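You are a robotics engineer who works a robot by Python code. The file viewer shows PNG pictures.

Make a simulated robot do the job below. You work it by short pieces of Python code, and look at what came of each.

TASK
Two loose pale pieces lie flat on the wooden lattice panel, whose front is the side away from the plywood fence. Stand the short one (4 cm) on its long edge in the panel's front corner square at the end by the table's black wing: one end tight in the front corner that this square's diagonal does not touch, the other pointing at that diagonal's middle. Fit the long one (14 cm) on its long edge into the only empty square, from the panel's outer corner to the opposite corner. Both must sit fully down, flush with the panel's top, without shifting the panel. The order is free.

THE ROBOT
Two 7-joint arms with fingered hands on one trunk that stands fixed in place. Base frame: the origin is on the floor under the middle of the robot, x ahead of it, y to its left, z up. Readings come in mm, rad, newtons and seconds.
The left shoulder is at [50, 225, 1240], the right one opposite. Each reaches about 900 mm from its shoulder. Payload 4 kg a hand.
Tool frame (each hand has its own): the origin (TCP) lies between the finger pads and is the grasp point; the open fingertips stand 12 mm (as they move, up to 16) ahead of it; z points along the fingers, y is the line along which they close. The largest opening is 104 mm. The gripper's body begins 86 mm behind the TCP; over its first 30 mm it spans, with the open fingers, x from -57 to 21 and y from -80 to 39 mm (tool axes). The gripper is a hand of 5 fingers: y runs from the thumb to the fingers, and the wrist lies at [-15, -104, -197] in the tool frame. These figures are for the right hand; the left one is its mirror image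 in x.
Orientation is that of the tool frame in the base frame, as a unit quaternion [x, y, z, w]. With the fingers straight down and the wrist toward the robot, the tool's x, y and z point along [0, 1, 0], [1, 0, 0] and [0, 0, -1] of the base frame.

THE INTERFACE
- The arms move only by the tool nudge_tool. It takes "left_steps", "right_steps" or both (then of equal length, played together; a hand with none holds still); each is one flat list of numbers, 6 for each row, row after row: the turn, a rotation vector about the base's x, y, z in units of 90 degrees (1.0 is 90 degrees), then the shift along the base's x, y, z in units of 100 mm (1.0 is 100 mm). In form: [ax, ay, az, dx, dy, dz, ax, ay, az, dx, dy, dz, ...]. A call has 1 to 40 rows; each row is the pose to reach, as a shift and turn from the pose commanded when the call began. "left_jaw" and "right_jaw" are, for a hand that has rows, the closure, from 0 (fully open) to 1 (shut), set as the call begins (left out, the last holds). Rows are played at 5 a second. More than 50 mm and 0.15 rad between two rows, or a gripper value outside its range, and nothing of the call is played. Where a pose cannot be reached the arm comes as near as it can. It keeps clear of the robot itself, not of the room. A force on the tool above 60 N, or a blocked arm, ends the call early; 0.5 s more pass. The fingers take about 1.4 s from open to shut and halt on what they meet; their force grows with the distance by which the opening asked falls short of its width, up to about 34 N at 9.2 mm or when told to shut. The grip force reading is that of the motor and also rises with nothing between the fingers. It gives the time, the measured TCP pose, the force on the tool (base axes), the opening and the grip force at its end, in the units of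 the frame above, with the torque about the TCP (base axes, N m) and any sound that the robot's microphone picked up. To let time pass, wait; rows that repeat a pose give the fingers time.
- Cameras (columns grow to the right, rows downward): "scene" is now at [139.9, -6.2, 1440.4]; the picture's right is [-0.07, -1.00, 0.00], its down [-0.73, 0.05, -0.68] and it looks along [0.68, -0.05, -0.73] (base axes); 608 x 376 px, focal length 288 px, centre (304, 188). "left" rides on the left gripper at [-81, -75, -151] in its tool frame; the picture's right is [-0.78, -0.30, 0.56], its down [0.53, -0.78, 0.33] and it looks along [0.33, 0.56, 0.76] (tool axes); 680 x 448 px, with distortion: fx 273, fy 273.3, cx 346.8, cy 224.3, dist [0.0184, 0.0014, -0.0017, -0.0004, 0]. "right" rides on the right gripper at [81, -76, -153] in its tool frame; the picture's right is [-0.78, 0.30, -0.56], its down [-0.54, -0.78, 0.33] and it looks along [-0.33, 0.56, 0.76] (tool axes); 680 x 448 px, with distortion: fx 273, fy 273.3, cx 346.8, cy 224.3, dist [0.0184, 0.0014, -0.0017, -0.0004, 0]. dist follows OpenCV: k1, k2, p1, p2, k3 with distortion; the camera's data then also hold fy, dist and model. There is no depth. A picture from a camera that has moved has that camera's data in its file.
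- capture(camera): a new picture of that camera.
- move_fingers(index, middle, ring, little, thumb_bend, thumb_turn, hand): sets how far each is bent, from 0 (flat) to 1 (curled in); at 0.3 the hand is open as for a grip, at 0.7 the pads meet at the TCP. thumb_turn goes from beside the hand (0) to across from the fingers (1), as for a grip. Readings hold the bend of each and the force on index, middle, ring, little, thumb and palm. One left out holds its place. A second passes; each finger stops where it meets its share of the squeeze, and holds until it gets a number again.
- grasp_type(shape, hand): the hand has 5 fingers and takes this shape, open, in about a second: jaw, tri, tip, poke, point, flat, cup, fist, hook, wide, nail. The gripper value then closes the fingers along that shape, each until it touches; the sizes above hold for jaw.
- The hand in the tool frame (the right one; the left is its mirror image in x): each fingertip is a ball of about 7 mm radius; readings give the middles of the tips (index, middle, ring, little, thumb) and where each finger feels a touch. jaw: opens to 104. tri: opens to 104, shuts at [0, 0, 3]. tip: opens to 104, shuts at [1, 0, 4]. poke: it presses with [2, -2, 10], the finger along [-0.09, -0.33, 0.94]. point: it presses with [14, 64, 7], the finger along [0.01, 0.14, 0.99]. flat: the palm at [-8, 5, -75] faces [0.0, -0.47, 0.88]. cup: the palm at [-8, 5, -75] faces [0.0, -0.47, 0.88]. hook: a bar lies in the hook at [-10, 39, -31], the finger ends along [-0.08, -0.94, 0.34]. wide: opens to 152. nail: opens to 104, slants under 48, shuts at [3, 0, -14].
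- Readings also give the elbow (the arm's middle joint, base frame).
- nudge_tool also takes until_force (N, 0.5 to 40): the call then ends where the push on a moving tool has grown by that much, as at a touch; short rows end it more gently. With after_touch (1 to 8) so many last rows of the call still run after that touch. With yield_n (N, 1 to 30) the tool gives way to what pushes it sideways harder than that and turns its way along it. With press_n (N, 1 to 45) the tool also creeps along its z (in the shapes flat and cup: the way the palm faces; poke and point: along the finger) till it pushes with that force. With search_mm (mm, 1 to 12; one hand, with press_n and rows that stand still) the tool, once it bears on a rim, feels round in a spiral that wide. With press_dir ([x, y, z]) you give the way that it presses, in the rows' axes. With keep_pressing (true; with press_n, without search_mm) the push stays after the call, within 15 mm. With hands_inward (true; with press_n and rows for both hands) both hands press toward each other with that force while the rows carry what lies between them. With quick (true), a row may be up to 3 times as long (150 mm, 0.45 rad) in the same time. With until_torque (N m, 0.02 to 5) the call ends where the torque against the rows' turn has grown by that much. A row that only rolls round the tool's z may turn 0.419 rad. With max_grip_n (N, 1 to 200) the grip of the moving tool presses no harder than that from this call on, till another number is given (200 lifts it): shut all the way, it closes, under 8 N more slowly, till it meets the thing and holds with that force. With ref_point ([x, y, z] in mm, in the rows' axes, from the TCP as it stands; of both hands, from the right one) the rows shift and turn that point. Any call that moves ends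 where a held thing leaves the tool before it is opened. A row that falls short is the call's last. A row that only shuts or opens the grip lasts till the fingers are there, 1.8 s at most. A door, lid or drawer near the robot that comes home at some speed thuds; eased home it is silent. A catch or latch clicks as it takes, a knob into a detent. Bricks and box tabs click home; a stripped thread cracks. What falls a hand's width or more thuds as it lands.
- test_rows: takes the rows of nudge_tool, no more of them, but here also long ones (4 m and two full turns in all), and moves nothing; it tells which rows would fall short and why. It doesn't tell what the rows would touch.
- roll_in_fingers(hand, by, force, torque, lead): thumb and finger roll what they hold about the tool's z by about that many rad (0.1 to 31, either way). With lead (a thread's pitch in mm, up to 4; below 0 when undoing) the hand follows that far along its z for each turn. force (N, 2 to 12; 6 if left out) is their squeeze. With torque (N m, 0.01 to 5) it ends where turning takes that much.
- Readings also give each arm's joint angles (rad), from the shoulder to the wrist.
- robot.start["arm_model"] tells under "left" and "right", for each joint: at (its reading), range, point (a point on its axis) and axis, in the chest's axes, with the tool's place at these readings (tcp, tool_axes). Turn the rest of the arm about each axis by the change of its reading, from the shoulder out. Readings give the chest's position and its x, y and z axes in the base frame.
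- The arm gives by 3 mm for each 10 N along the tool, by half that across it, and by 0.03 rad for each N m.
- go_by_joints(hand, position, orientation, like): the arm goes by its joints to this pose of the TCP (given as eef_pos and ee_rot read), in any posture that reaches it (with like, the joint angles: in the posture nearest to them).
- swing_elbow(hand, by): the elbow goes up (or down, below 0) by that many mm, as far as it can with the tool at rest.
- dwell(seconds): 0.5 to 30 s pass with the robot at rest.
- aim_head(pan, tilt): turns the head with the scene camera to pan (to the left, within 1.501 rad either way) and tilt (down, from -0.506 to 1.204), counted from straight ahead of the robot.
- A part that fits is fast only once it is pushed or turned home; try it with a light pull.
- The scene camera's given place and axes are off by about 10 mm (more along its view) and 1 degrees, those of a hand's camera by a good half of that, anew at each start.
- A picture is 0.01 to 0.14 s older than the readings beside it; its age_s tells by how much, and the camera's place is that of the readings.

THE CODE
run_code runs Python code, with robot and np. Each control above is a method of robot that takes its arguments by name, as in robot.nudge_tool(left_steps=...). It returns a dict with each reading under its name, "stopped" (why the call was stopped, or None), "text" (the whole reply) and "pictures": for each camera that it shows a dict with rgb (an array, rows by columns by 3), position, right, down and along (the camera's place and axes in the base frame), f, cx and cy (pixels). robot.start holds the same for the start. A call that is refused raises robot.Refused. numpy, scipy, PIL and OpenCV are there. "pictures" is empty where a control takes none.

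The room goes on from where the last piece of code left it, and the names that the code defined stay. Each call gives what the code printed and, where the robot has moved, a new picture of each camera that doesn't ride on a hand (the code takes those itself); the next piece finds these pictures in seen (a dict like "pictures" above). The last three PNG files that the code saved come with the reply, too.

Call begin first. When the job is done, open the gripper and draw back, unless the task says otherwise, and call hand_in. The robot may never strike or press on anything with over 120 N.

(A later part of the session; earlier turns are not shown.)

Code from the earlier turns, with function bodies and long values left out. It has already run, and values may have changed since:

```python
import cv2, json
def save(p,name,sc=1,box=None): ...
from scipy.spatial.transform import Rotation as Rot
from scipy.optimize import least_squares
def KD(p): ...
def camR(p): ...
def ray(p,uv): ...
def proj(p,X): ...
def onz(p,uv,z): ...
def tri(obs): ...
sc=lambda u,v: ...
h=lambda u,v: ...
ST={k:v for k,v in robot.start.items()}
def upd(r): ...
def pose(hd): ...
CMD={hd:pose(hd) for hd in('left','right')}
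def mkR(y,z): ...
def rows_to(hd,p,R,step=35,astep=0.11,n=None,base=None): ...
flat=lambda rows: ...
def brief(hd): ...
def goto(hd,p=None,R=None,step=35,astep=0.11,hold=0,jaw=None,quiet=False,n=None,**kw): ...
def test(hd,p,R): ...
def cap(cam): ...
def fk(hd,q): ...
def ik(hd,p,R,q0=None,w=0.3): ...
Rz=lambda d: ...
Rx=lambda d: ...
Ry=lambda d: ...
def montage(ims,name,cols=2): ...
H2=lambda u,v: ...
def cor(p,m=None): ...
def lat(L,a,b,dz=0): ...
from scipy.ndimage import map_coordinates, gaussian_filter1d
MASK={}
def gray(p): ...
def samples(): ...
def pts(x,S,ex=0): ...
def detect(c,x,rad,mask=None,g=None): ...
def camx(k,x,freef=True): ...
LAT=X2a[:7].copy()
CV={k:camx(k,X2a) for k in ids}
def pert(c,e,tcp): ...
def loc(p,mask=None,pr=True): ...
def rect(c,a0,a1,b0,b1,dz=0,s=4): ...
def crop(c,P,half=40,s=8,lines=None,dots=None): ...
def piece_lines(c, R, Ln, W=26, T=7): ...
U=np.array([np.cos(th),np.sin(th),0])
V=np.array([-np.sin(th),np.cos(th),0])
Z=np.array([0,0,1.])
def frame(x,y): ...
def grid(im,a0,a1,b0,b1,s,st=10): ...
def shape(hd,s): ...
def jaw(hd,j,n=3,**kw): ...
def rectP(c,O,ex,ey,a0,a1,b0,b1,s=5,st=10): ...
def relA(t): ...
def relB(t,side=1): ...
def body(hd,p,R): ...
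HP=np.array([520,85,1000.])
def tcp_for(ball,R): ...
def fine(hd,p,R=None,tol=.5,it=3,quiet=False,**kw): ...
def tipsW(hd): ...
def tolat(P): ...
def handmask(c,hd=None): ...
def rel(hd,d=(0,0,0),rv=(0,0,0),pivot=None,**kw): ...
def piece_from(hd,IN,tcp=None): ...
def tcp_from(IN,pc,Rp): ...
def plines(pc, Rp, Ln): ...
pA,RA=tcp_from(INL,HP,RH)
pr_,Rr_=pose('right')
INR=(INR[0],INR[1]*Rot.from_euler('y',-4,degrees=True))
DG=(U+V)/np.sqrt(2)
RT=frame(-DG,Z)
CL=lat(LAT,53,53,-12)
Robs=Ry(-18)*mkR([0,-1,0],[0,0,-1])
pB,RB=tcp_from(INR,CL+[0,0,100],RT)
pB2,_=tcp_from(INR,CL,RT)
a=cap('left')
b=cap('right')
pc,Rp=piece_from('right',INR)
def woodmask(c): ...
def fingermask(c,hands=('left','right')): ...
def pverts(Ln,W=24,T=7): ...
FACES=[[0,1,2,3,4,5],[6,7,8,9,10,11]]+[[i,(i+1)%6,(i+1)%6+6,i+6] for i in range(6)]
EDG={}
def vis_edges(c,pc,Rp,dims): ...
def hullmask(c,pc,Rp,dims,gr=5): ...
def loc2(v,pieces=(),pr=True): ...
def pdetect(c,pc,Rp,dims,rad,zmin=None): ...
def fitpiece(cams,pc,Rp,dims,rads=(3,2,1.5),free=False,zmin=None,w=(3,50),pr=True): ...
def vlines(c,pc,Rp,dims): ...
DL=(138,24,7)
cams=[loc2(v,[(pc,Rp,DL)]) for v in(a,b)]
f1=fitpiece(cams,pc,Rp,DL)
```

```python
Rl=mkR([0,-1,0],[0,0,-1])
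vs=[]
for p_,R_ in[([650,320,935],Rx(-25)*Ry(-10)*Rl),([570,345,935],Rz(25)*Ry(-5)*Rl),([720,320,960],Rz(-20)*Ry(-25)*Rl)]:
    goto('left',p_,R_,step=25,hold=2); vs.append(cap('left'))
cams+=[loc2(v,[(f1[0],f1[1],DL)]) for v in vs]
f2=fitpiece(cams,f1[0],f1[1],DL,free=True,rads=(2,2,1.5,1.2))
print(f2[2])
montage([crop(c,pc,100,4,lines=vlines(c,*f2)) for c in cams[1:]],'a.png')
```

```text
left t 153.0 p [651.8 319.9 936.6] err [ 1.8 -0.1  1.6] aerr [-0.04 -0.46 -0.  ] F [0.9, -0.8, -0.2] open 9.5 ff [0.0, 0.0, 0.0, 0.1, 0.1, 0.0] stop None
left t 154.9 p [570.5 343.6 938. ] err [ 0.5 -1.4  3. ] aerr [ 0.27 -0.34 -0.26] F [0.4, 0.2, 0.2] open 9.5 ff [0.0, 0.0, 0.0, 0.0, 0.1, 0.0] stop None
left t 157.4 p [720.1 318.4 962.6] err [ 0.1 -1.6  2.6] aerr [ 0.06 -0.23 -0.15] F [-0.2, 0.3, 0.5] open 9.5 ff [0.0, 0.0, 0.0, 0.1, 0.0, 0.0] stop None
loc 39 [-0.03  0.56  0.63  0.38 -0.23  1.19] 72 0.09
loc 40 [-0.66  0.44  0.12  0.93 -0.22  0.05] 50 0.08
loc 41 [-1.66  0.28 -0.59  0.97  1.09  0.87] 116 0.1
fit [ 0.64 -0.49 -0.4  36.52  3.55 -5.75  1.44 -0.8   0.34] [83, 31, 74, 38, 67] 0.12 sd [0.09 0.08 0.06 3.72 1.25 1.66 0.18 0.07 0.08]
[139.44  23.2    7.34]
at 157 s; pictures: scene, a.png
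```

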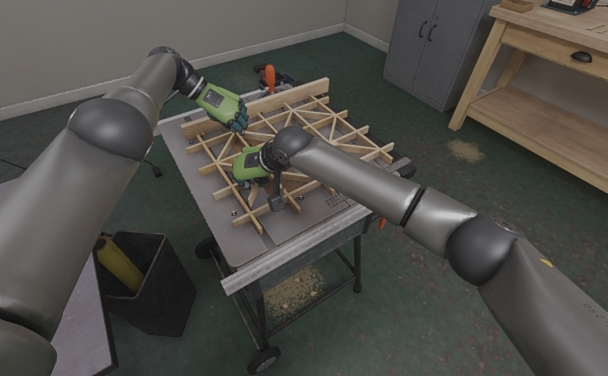

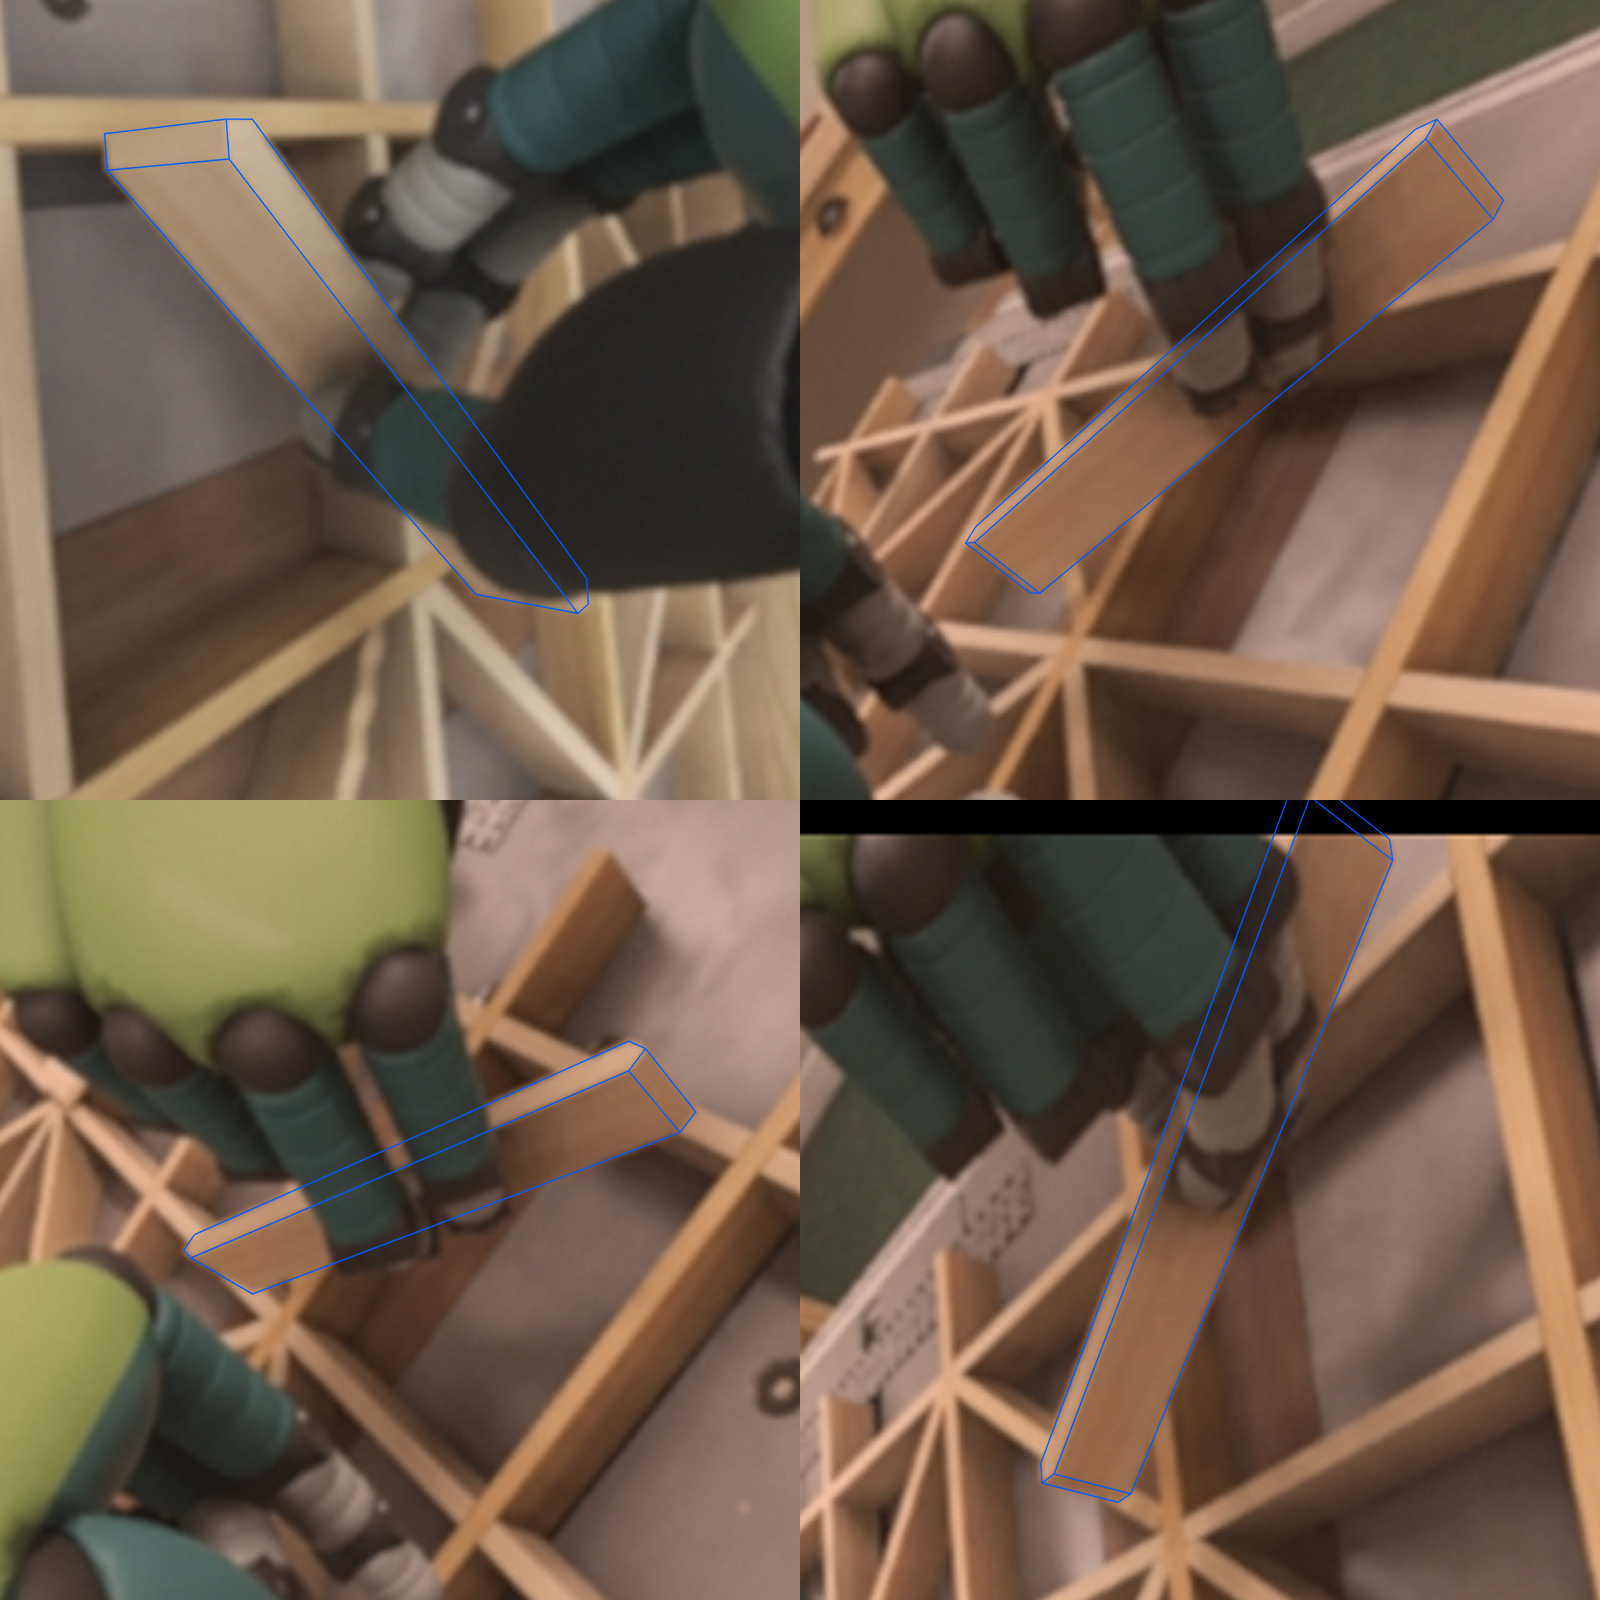

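```python
DL=(139.4,23.2,7.34); TT=np.cross(Z,DG); C0=lat(LAT,53,53,0)
def report(pc,Rp,dims=DL,O=None):
    O=C0 if O is None else O
    for nm,sx in(('near',1),('far',-1)):
        o=[]
        for w in(-1,1):
            d=pc+Rp.apply([sx*dims[0]/2,w*dims[1]/2,0])-O; o.append(np.array([d@DG,d@TT,d[2]]))
        print(nm,'bottom',o[0],'top',o[1])
    print('rot err (roll,pitch,yaw) deg',np.degrees((Rp*RT.inv()).as_rotvec())@np.array([DG,TT,Z]).T)
def move_piece(hd,cur,tgt,**kw):
    dR=tgt[1]*cur[1].inv(); p,R=CMD[hd]
    return goto(hd,tgt[0]+dR.apply(p-cur[0]),dR*R,**kw)
def pitched(th): return Rot.from_rotvec(TT*np.radians(th))*RT   # th>0: far end low
def measure(guess,dims=DL,zmin=None,extra=(),show=True,half=100,s=4,rads=(3,2,1.5),O=None):
    global cams
    cams=[loc2(cap(k),[(guess[0],guess[1],dims)]) for k in('left','right')]+list(extra)
    f=fitpiece(cams,guess[0],guess[1],dims,zmin=zmin,rads=rads)
    report(f[0],f[1],dims,O)
    if show:montage([crop(c,f[0],half,s,lines=vlines(c,*f)) for c in cams[:2]],'a.png')
    return f[0],f[1]
report(f2[0],f2[1])
goto('left',[640,320,935],Rx(-22)*Ry(-10)*Rl,step=25,hold=1)
CMD['right']=cams[1]['tcp']
tg=(C0+Z*(11.6+6)-0.5*DG,pitched(2))
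move_piece('right',f2[:2],tg,step=4,hold=2)
cur=measure(tg)
```

```text
near bottom [-69.71  -0.7   20.46] top [-69.76  -1.45  43.64]
far bottom [69.68 -1.82 20.68] top [69.64 -2.57 43.87]
rot err (roll,pitch,yaw) deg [ 1.86 -0.1  -0.46]
left t 158.8 p [641.2 318.2 938.6] err [ 1.2 -1.8  3.6] aerr [-0.22 -0.21 -0.17] F [0.9, 0.6, 0.6] open 9.5 ff [0.0, 0.1, 0.1, 0.1, 0.0, 0.1] stop None
right t 160.1 p [579.  228.3 907.6] err [-0.35  0.27  1.63] aerr [-0.16  0.28 -0.24] F [-0.2, -1.0, -0.2] open 1.0 ff [2.7, 5.3, 0.1, 0.0, 8.1, 0.0] stop None
loc 42 [-1.56 -0.18 -0.77 -0.13  0.72 -0.07] 64 0.09
loc 43 [-0.77 -1.92 -0.42  0.06 -2.   -1.21] 46 0.13
fit [-0.47  0.18  0.25 -2.42 -1.2  -0.08  0.    0.    0.  ] [62, 31] 0.09 sd [0.11 0.12 0.09 5.02 1.71 2.65 0.9  0.9  0.9 ]
near bottom [-71.02   0.16   8.61] top [-70.24   0.21  31.79]
far bottom [68.3   0.13  3.91] top [69.08  0.19 27.1 ]
rot err (roll,pitch,yaw) deg [-0.14  1.93 -0.01]
at 160 s; pictures: scene, a.png
```

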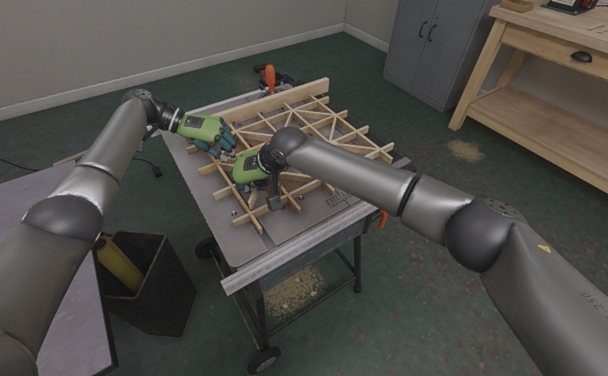

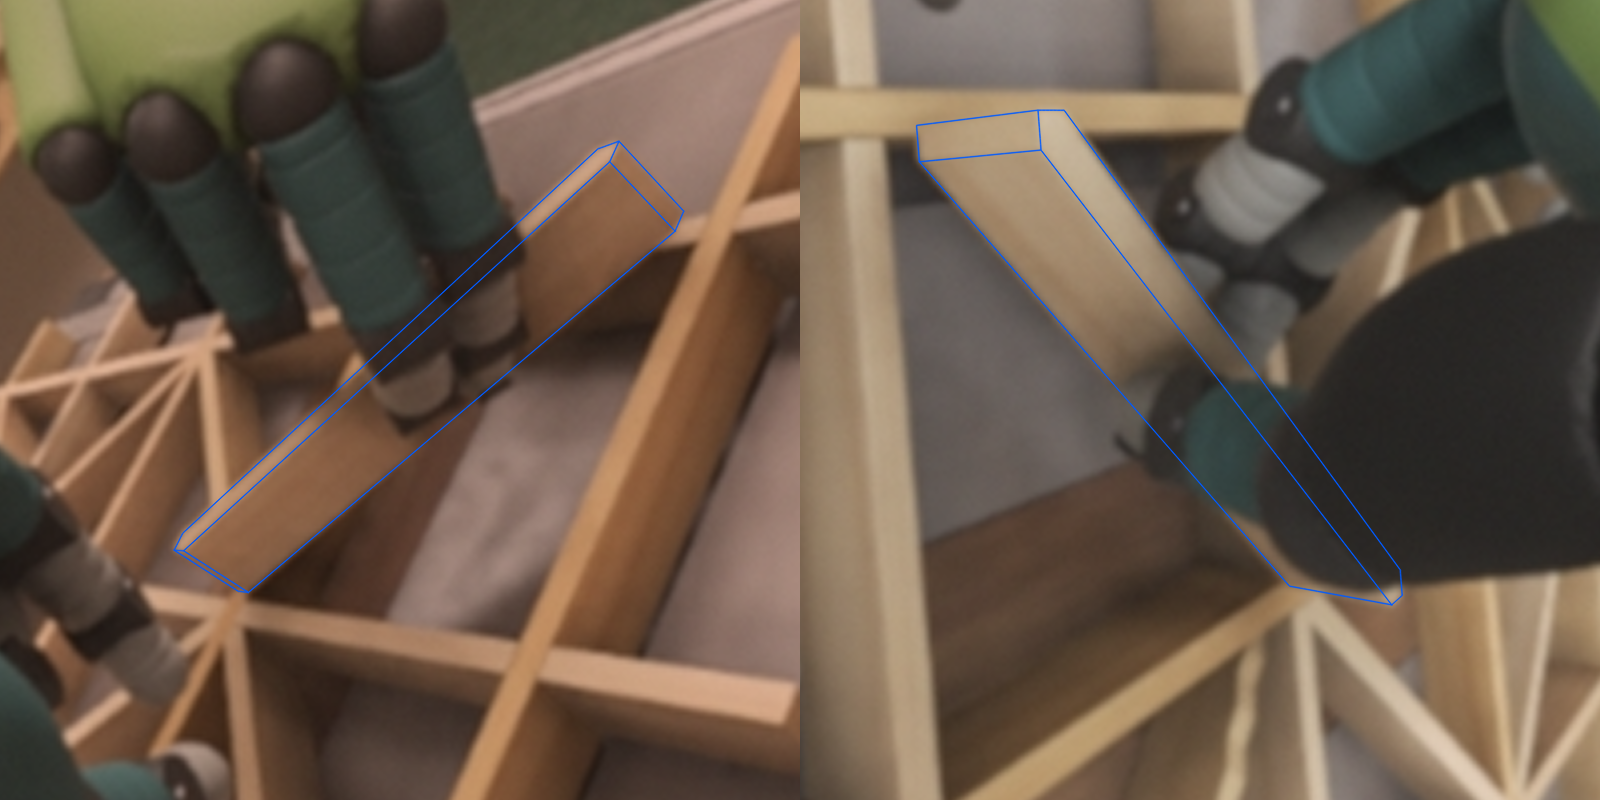

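```python
rel('right',[0,0,-6.5],step=1.5,hold=3,until_force=2.5)
cur=measure((cur[0]+[0,0,-6.5],cur[1]),zmin=LAT[2]-1,show=False)
d=cur[0]+cur[1].apply([-DL[0]/2,-DL[1]/2,0])-C0; ds=69.7-d@DG; print(ds)
rel('right',DG*ds-TT*((cur[0]-C0)@TT),step=.5,hold=3,until_force=2.5)
cur=measure((cur[0]+DG*ds,cur[1]),zmin=LAT[2]-1)
```

```text
right t 161.9 p [579.3 228.3 899.7] err [-0.05  0.27  0.23] aerr [-0.18  0.17 -0.13] F [0.9, -0.6, 0.0] open 1.0 ff [2.8, 5.2, 0.0, 0.0, 8.0, 0.0] stop None
loc 44 [-1.6  -0.09 -0.84 -0.03  0.91 -0.19] 64 0.1
loc 45 [-1.49 -1.82 -0.64  0.68  0.32 -0.35] 46 0.12
fit [ 0.11  0.03  0.49  3.77  0.7  -2.49  0.    0.    0.  ] [58, 31] 0.11 sd [0.1  0.13 0.1  5.18 1.88 2.81 0.9  0.9  0.9 ]
near bottom [-70.91   0.39   2.65] top [-70.11   0.36  25.84]
far bottom [68.41  0.04 -2.14] top [69.21  0.01 21.04]
rot err (roll,pitch,yaw) deg [ 0.08  1.97 -0.15]
1.2926057091123795
right t 163.3 p [579.8 229.2 901. ] err [-0.84  1.38  1.53] aerr [-0.18  0.17 -0.13] F [-0.3, 0.5, -0.6] open 1.0 ff [2.9, 5.3, 0.0, 0.1, 8.1, 0.0] stop None
loc 46 [-1.61 -0.1  -0.84 -0.07  0.87 -0.21] 65 0.09
loc 47 [-0.58 -1.1  -0.48  0.5  -2.5  -0.36] 46 0.12
fit [-0.31  0.35  0.14 -3.65 -1.66  3.18  0.    0.    0.  ] [57, 32] 0.13 sd [0.1  0.14 0.11 5.82 2.08 3.24 0.9  0.9  0.9 ]
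near bottom [-69.91   0.48   2.68] top [-69.15   0.54  25.86]
far bottom [69.41  0.56 -1.88] top [70.17  0.61 21.3 ]
rot err (roll,pitch,yaw) deg [-0.13  1.87  0.03]
at 163 s; pictures: scene, a.png
```

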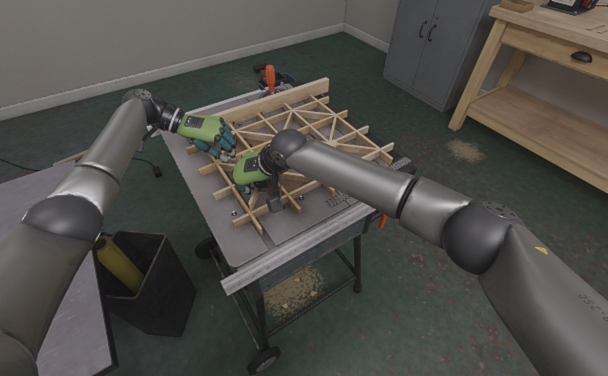

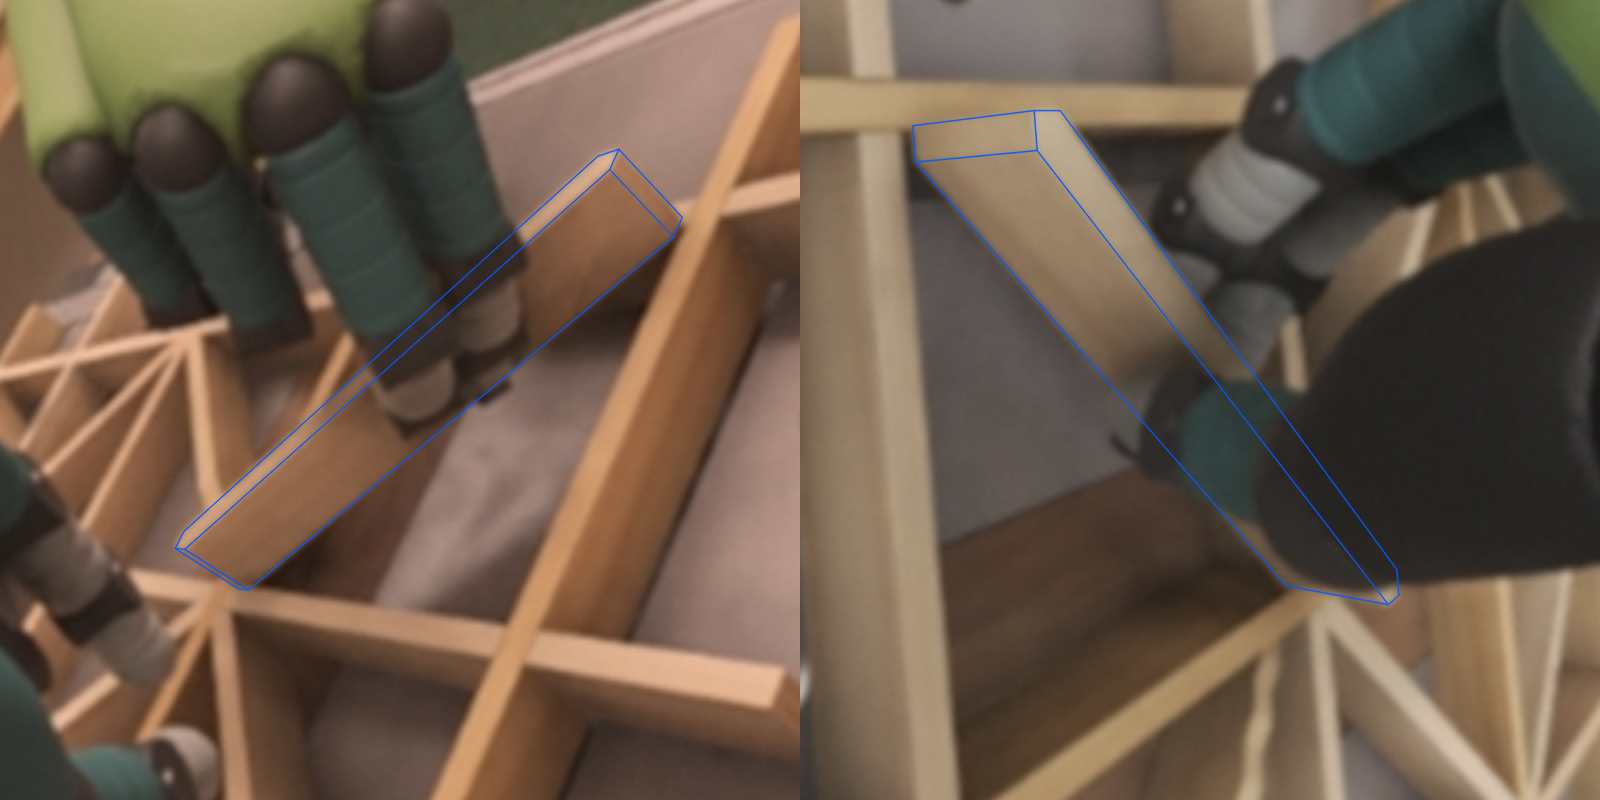

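```python
rel('right',DG*.5-TT*.4,step=.3,hold=3,until_force=2.5)
cur=measure((cur[0]+DG*.5-TT*.4,cur[1]),zmin=LAT[2]-1,show=False)
piv=cur[0]+cur[1].apply([-DL[0]/2,-DL[1]/2,0])
rel('right',[0,0,-.5],rv=-TT*1.9,pivot=piv,n=6,hold=3,until_force=2.5)
dR=Rot.from_rotvec(-TT*np.radians(1.9))
cur=measure((piv+dR.apply(cur[0]-piv)+[0,0,-.5],dR*cur[1]),zmin=LAT[2]-1)
```

```text
right t 164.7 p [580.7 228.1 899.8] err [-0.43  0.69  0.33] aerr [-0.18  0.28 -0.13] F [-1.2, -0.2, 0.7] open 1.9 ff [2.9, 5.0, 0.0, 0.0, 7.9, 0.0] stop None
loc 48 [-1.81 -0.09 -0.72  0.24  0.66 -0.16] 62 0.08
loc 49 [-0.82 -0.78 -0.73  0.26 -1.88 -0.75] 46 0.12
fit [ 0.04 -0.23  0.31  8.07  4.56  8.94  0.    0.    0.  ] [59, 29] 0.11 sd [0.09 0.13 0.11 5.78 1.92 3.01 0.9  0.9  0.9 ]
near bottom [-69.41  -0.7    3.31] top [-68.55  -0.82  26.49]
far bottom [69.88  0.66 -1.89] top [70.75  0.54 21.3 ]
rot err (roll,pitch,yaw) deg [0.32 2.14 0.55]
right t 166.7 p [579.3 228.  896.7] err [-1.27  0.58  0.45] aerr [-0.23  0.2  -0.02] F [1.5, -0.5, 0.7] open 1.9 ff [3.0, 4.8, 0.1, 0.0, 8.0, 0.1] stop None
loc 50 [-2.1  -0.16 -0.7   0.49  0.37 -0.27] 61 0.1
loc 51 [-0.23 -0.93 -0.92  0.52 -4.5  -2.21] 42 0.14
fit [ -0.09  -0.99   1.01 -17.02  15.61 -15.96   0.     0.     0.  ] [41, 30] 0.19 sd [0.1  0.17 0.15 5.93 2.74 3.33 0.9  0.9  0.9 ]
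near bottom [-69.75  -0.76   0.28] top [-69.3   -0.49  23.48]
far bottom [69.62 -1.66 -2.46] top [70.07 -1.39 20.74]
rot err (roll,pitch,yaw) deg [-0.66  1.13 -0.36]
at 167 s; pictures: scene, a.png
```

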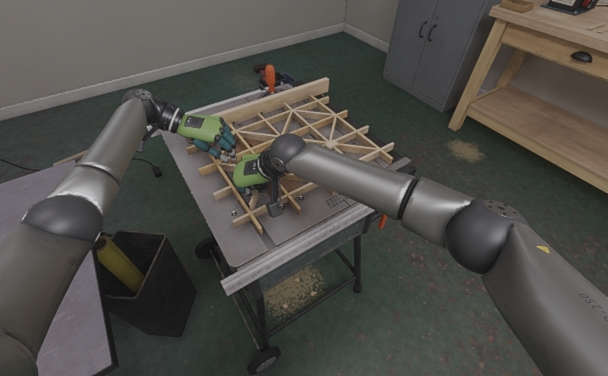

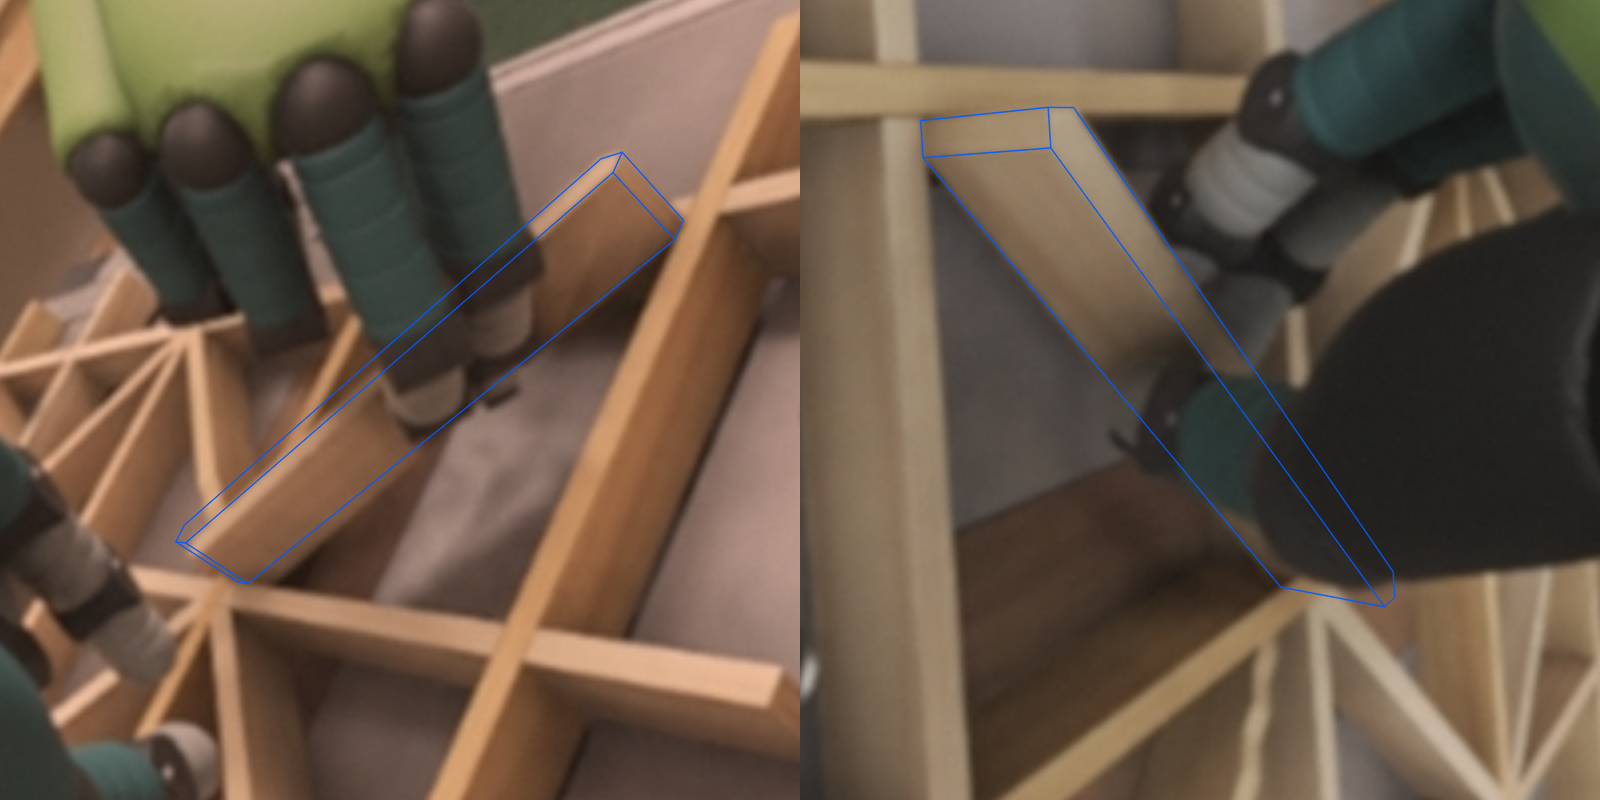

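```python
g=(C0+Z*(11.6-3.3),pitched(2.8))
f=fitpiece(cams,g[0],g[1],DL,zmin=LAT[2]-1,rads=(3,2,1.5,1.5));report(f[0],f[1]);cur=f[:2]
montage([crop(c,f[0],100,4,lines=vlines(c,*f)) for c in cams[:2]]+[crop(c,C0-70*DG,25,16) for c in cams[:2]],'a.png')
# panel motion seen by the resting left camera
for k in(42,44,46,48,50):
    c=CV[k]; print(k,proj(c,np.array([lat(LAT,0,0),lat(LAT,106,106)])).ravel())
```

```text
fit [ -0.04   0.74   0.67 -15.74  -4.62  24.63   0.     0.     0.  ] [47, 26] 0.14 sd [0.1  0.3  0.21 6.97 3.52 5.52 0.9  0.9  0.9 ]
near bottom [-70.17  -1.12   0.47] top [-69.15  -0.73  23.65]
far bottom [69.05  2.21 -5.7 ] top [70.07  2.6  17.47]
rot err (roll,pitch,yaw) deg [-0.93  2.53  1.39]
42 [489.31 144.63 366.74 241.67]
44 [489.21 144.67 366.69 241.64]
46 [489.21 144.68 366.7  241.66]
48 [488.94 144.95 366.59 241.83]
50 [488.74 145.1  366.48 241.95]
at 167 s; pictures: a.png
```

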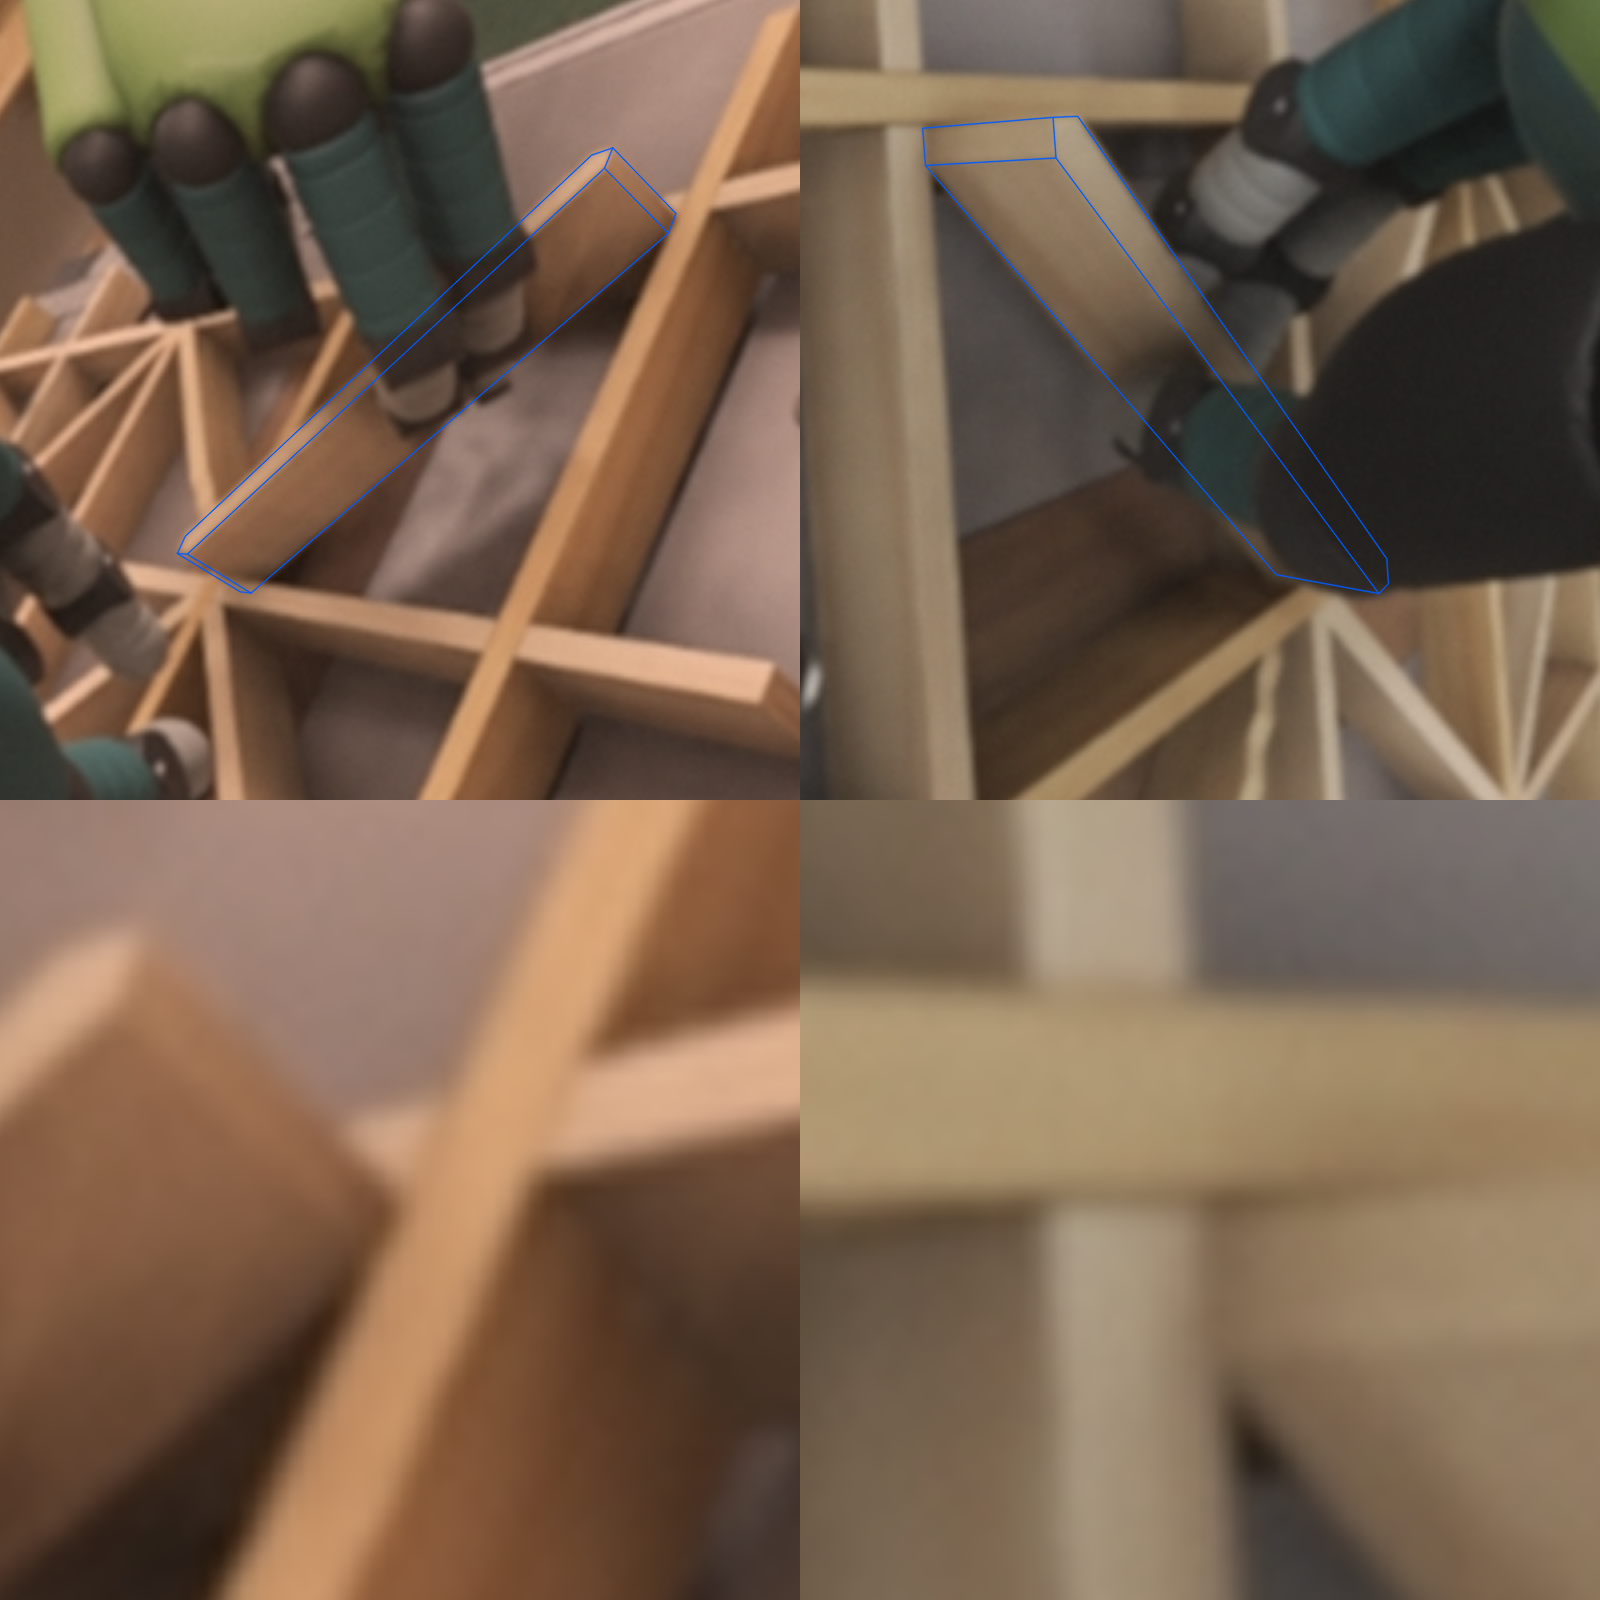

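```python
def fitpiece(cams,pc,Rp,dims,rads=(3,2,1.5),free=False,zmin=None,w=(3,50),pr=True,con=None):
    dims=np.array(dims,float)
    def un(x): return pc+x[:3],Rot.from_rotvec(x[3:6]/1000)*Rp,dims+(x[6:9] if free else 0)
    x=np.zeros(9)
    for rad in rads:
        D=[pdetect(c,*un(x),rad,zmin) for c in cams]
        def f(x):
            p_,R_,dm=un(x);P=p_+R_.apply(pverts(*dm));o=[]
            for c,d in zip(cams,D):
                if not len(d):continue
                i=d[:,0].astype(int);j=d[:,1].astype(int);Q=P[i]+d[:,2:3]*(P[j]-P[i])
                o.append(((proj(c,Q)-d[:,3:5])*d[:,5:7]).sum(1))
            if con: o.append(np.tile(con(p_,R_),10))
            return np.r_[np.concatenate(o),x[:3]/w[0]*.3,x[3:6]/w[1]*.3,x[6:9]/3]
        s_=least_squares(f,x,loss='cauchy',f_scale=.35);x=s_.x
    if pr:print('fit',x[:6] if not free else x,[len(d) for d in D],round(np.median(np.abs(s_.fun)),2))
    return un(x)
conFar=lambda p,R:np.array([(p+R.apply([-DL[0]/2,-6,0])-C0)@TT])
def measure(guess,dims=DL,zmin=None,extra=(),show=True,half=100,s=4,rads=(3,2,1.5),O=None,con=None):
    global cams
    cams=[loc2(cap(k),[(guess[0],guess[1],dims)]) for k in('left','right')]+list(extra)
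    f=fitpiece(cams,guess[0],guess[1],dims,zmin=zmin,rads=rads,con=con)
    report(f[0],f[1],dims,O)
    if show:montage([crop(c,f[0],half,s,lines=vlines(c,*f)) for c in cams[:2]],'a.png')
    return f[0],f[1]
g=(C0+Z*(11.6-3.6)-.4*TT-.3*DG,pitched(3.2))
f=fitpiece(cams,g[0],g[1],DL,zmin=LAT[2]-1,rads=(2,1.5,1.5),con=conFar);report(f[0],f[1]);cur=f[:2]
piv=cur[0]+cur[1].apply([-DL[0]/2,-DL[1]/2,0])
rel('right',TT*.15,rv=[0,0,-.45],pivot=piv,n=4,hold=3,until_force=2.5)
cur=measure(cur,zmin=LAT[2]-1,con=conFar)
```

```text
fit [  0.22   0.12   0.35 -11.25  -0.41   5.9 ] [45, 27] 0.12
near bottom [-70.32  -0.78   0.62] top [-69.03  -0.51  23.79]
far bottom [68.87 -0.04 -7.09] top [70.15  0.22 16.07]
rot err (roll,pitch,yaw) deg [-0.65  3.17  0.32]
right t 168.3 p [578.9 228.4 896.9] err [-1.67  0.19  0.65] aerr [-0.31  0.19 -0.29] F [-0.1, -0.2, 0.1] open 2.1 ff [2.8, 4.8, 0.1, 0.1, 8.0, 0.1] stop None
loc 52 [-2.08 -0.13 -0.71  0.4   0.4  -0.19] 61 0.1
loc 53 [-2.26 -0.46 -1.09 -0.42 -1.78  0.65] 42 0.11
fit [-0.37  0.21  0.18  4.64 -1.74 -3.61] [47, 28] 0.12
near bottom [-70.68  -0.28   0.69] top [-69.43  -0.13  23.85]
far bottom [68.52 -0.02 -6.79] top [69.76  0.14 16.38]
rot err (roll,pitch,yaw) deg [-0.38  3.07  0.12]
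at 168 s; pictures: scene, a.png
```

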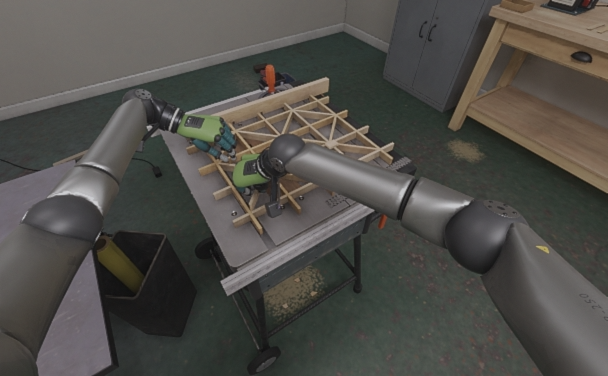

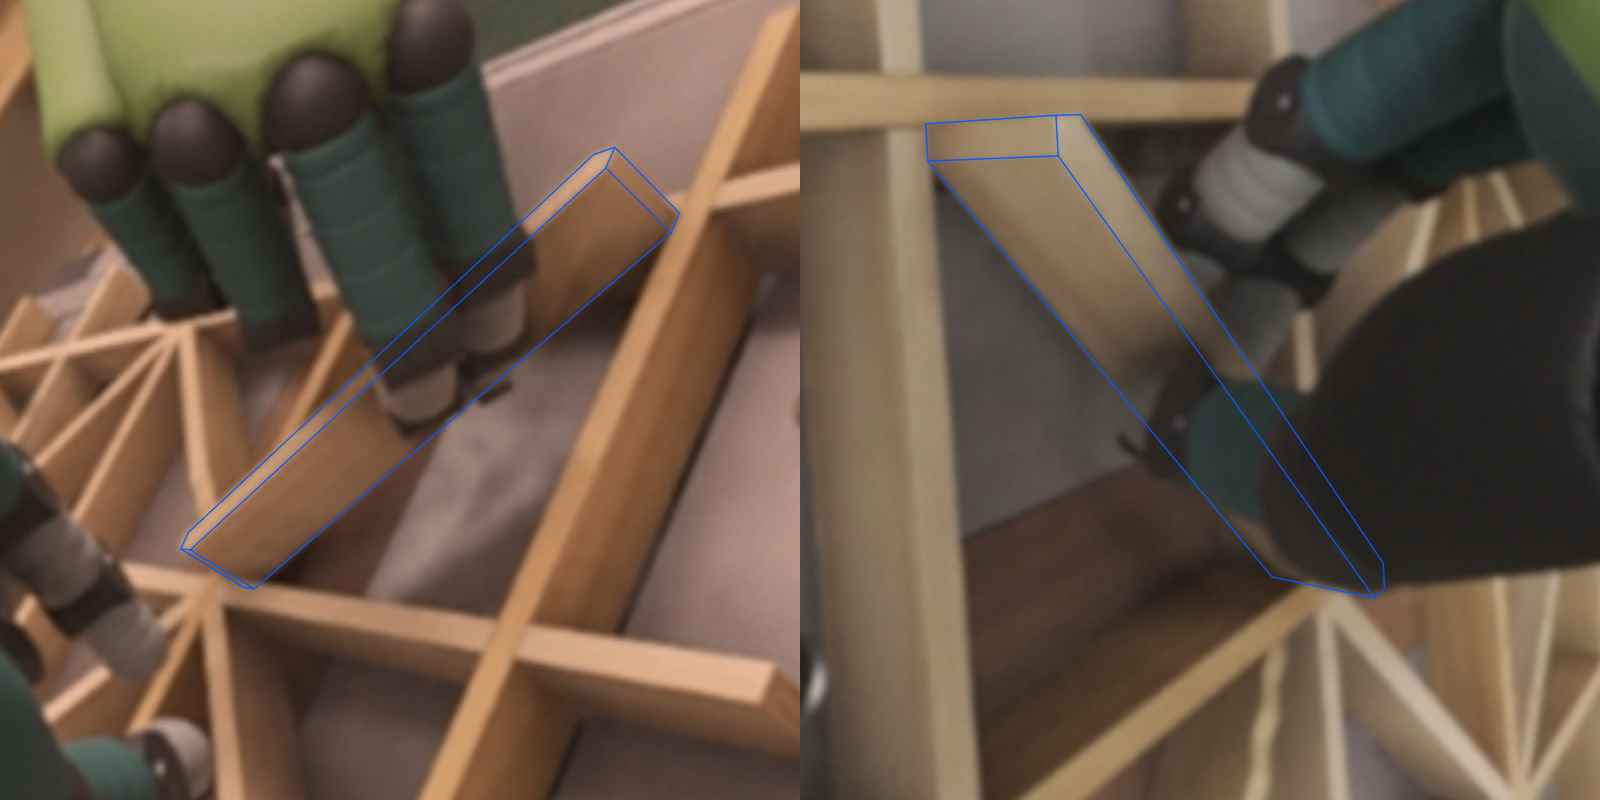

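```python
rel('right',DG*.9+TT*.2,n=3,hold=3,until_force=2.5)
cur=measure((cur[0]+DG*.9,cur[1]),zmin=LAT[2]-1,con=conFar)
c=cams[0];print(proj(c,np.array([lat(LAT,0,0),lat(LAT,106,106)])).ravel())
```

```text
right t 169.7 p [580.8 228.  896.7] err [-0.67 -0.4   0.45] aerr [-0.31  0.19 -0.29] F [-1.2, 0.0, 0.5] open 2.1 ff [3.2, 4.7, 0.0, 0.0, 8.0, 0.0] stop None
loc 54 [-2.11 -0.19 -0.71  0.42  0.35 -0.14] 61 0.1
loc 55 [-1.58 -1.02 -0.41  0.32 -1.71 -0.76] 42 0.15
fit [ -0.03   0.48   0.63  -6.17 -40.39  -6.14] [49, 18] 0.09
near bottom [-69.44   0.57  -1.52] top [-69.13   0.85  21.68]
far bottom [69.95 -0.05 -3.36] top [70.25  0.24 19.84]
rot err (roll,pitch,yaw) deg [-0.71  0.76 -0.25]
[488.76 145.12 366.47 241.97]
at 170 s; pictures: scene, a.png
```

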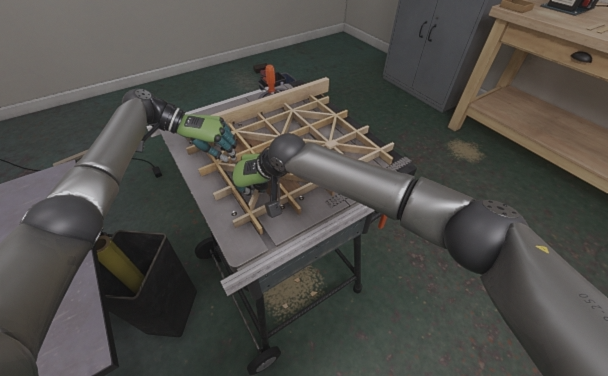

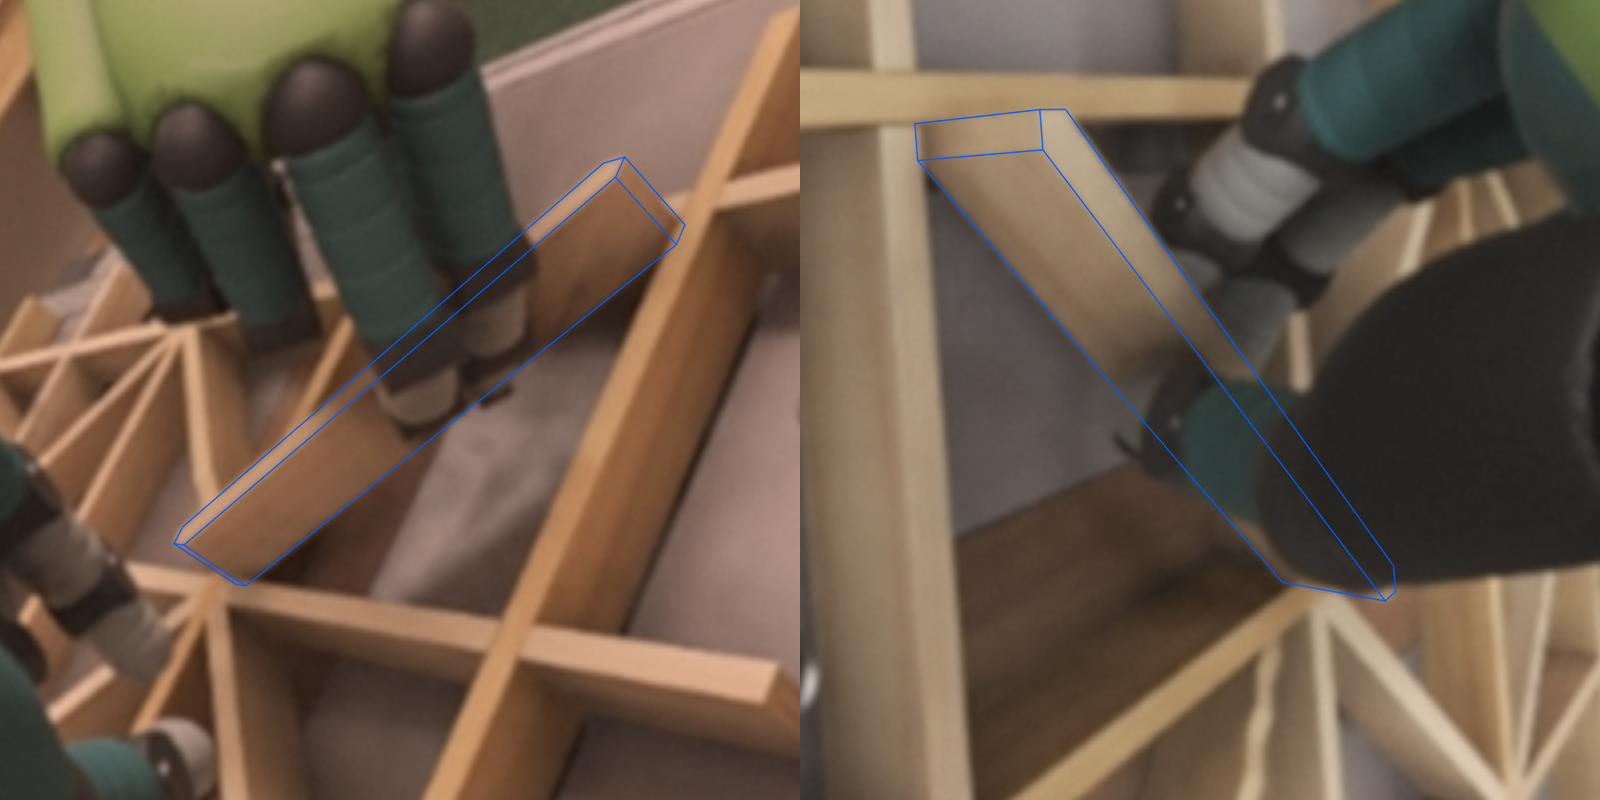

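```python
rel('right',-DG*.25-TT*.2+[0,0,-8],step=1,hold=3,until_force=4)
cur=measure((cur[0]+[0,0,-8],cur[1]),zmin=LAT[2]-1,con=conFar)
c=cams[0];print(proj(c,np.array([lat(LAT,0,0),lat(LAT,106,106)])).ravel())
```

```text
right t 172.3 p [581.3 228.7 888.9] err [0.08 0.5  0.65] aerr [-0.31  0.19 -0.29] F [0.2, 0.1, -0.5] open 1.8 ff [3.2, 4.5, 0.1, 0.0, 7.6, 0.1] stop None
loc 56 [-3.69 -0.86 -0.76  0.26 -0.47  2.03] 59 0.11
loc 57 [-2.03 -0.22 -0.51  0.15 -4.77  1.58] 35 0.15
fit [ -0.88  -0.4    0.52   9.93 -23.7    4.63] [46, 15] 0.09
near bottom [-70.05  -0.05 -10.64] top [-70.29   0.01  12.56]
far bottom [69.34 -0.02 -9.2 ] top [69.1   0.04 14.  ]
rot err (roll,pitch,yaw) deg [-0.13 -0.59  0.01]
[487.64 146.53 365.61 242.96]
at 172 s; pictures: scene, a.png
```

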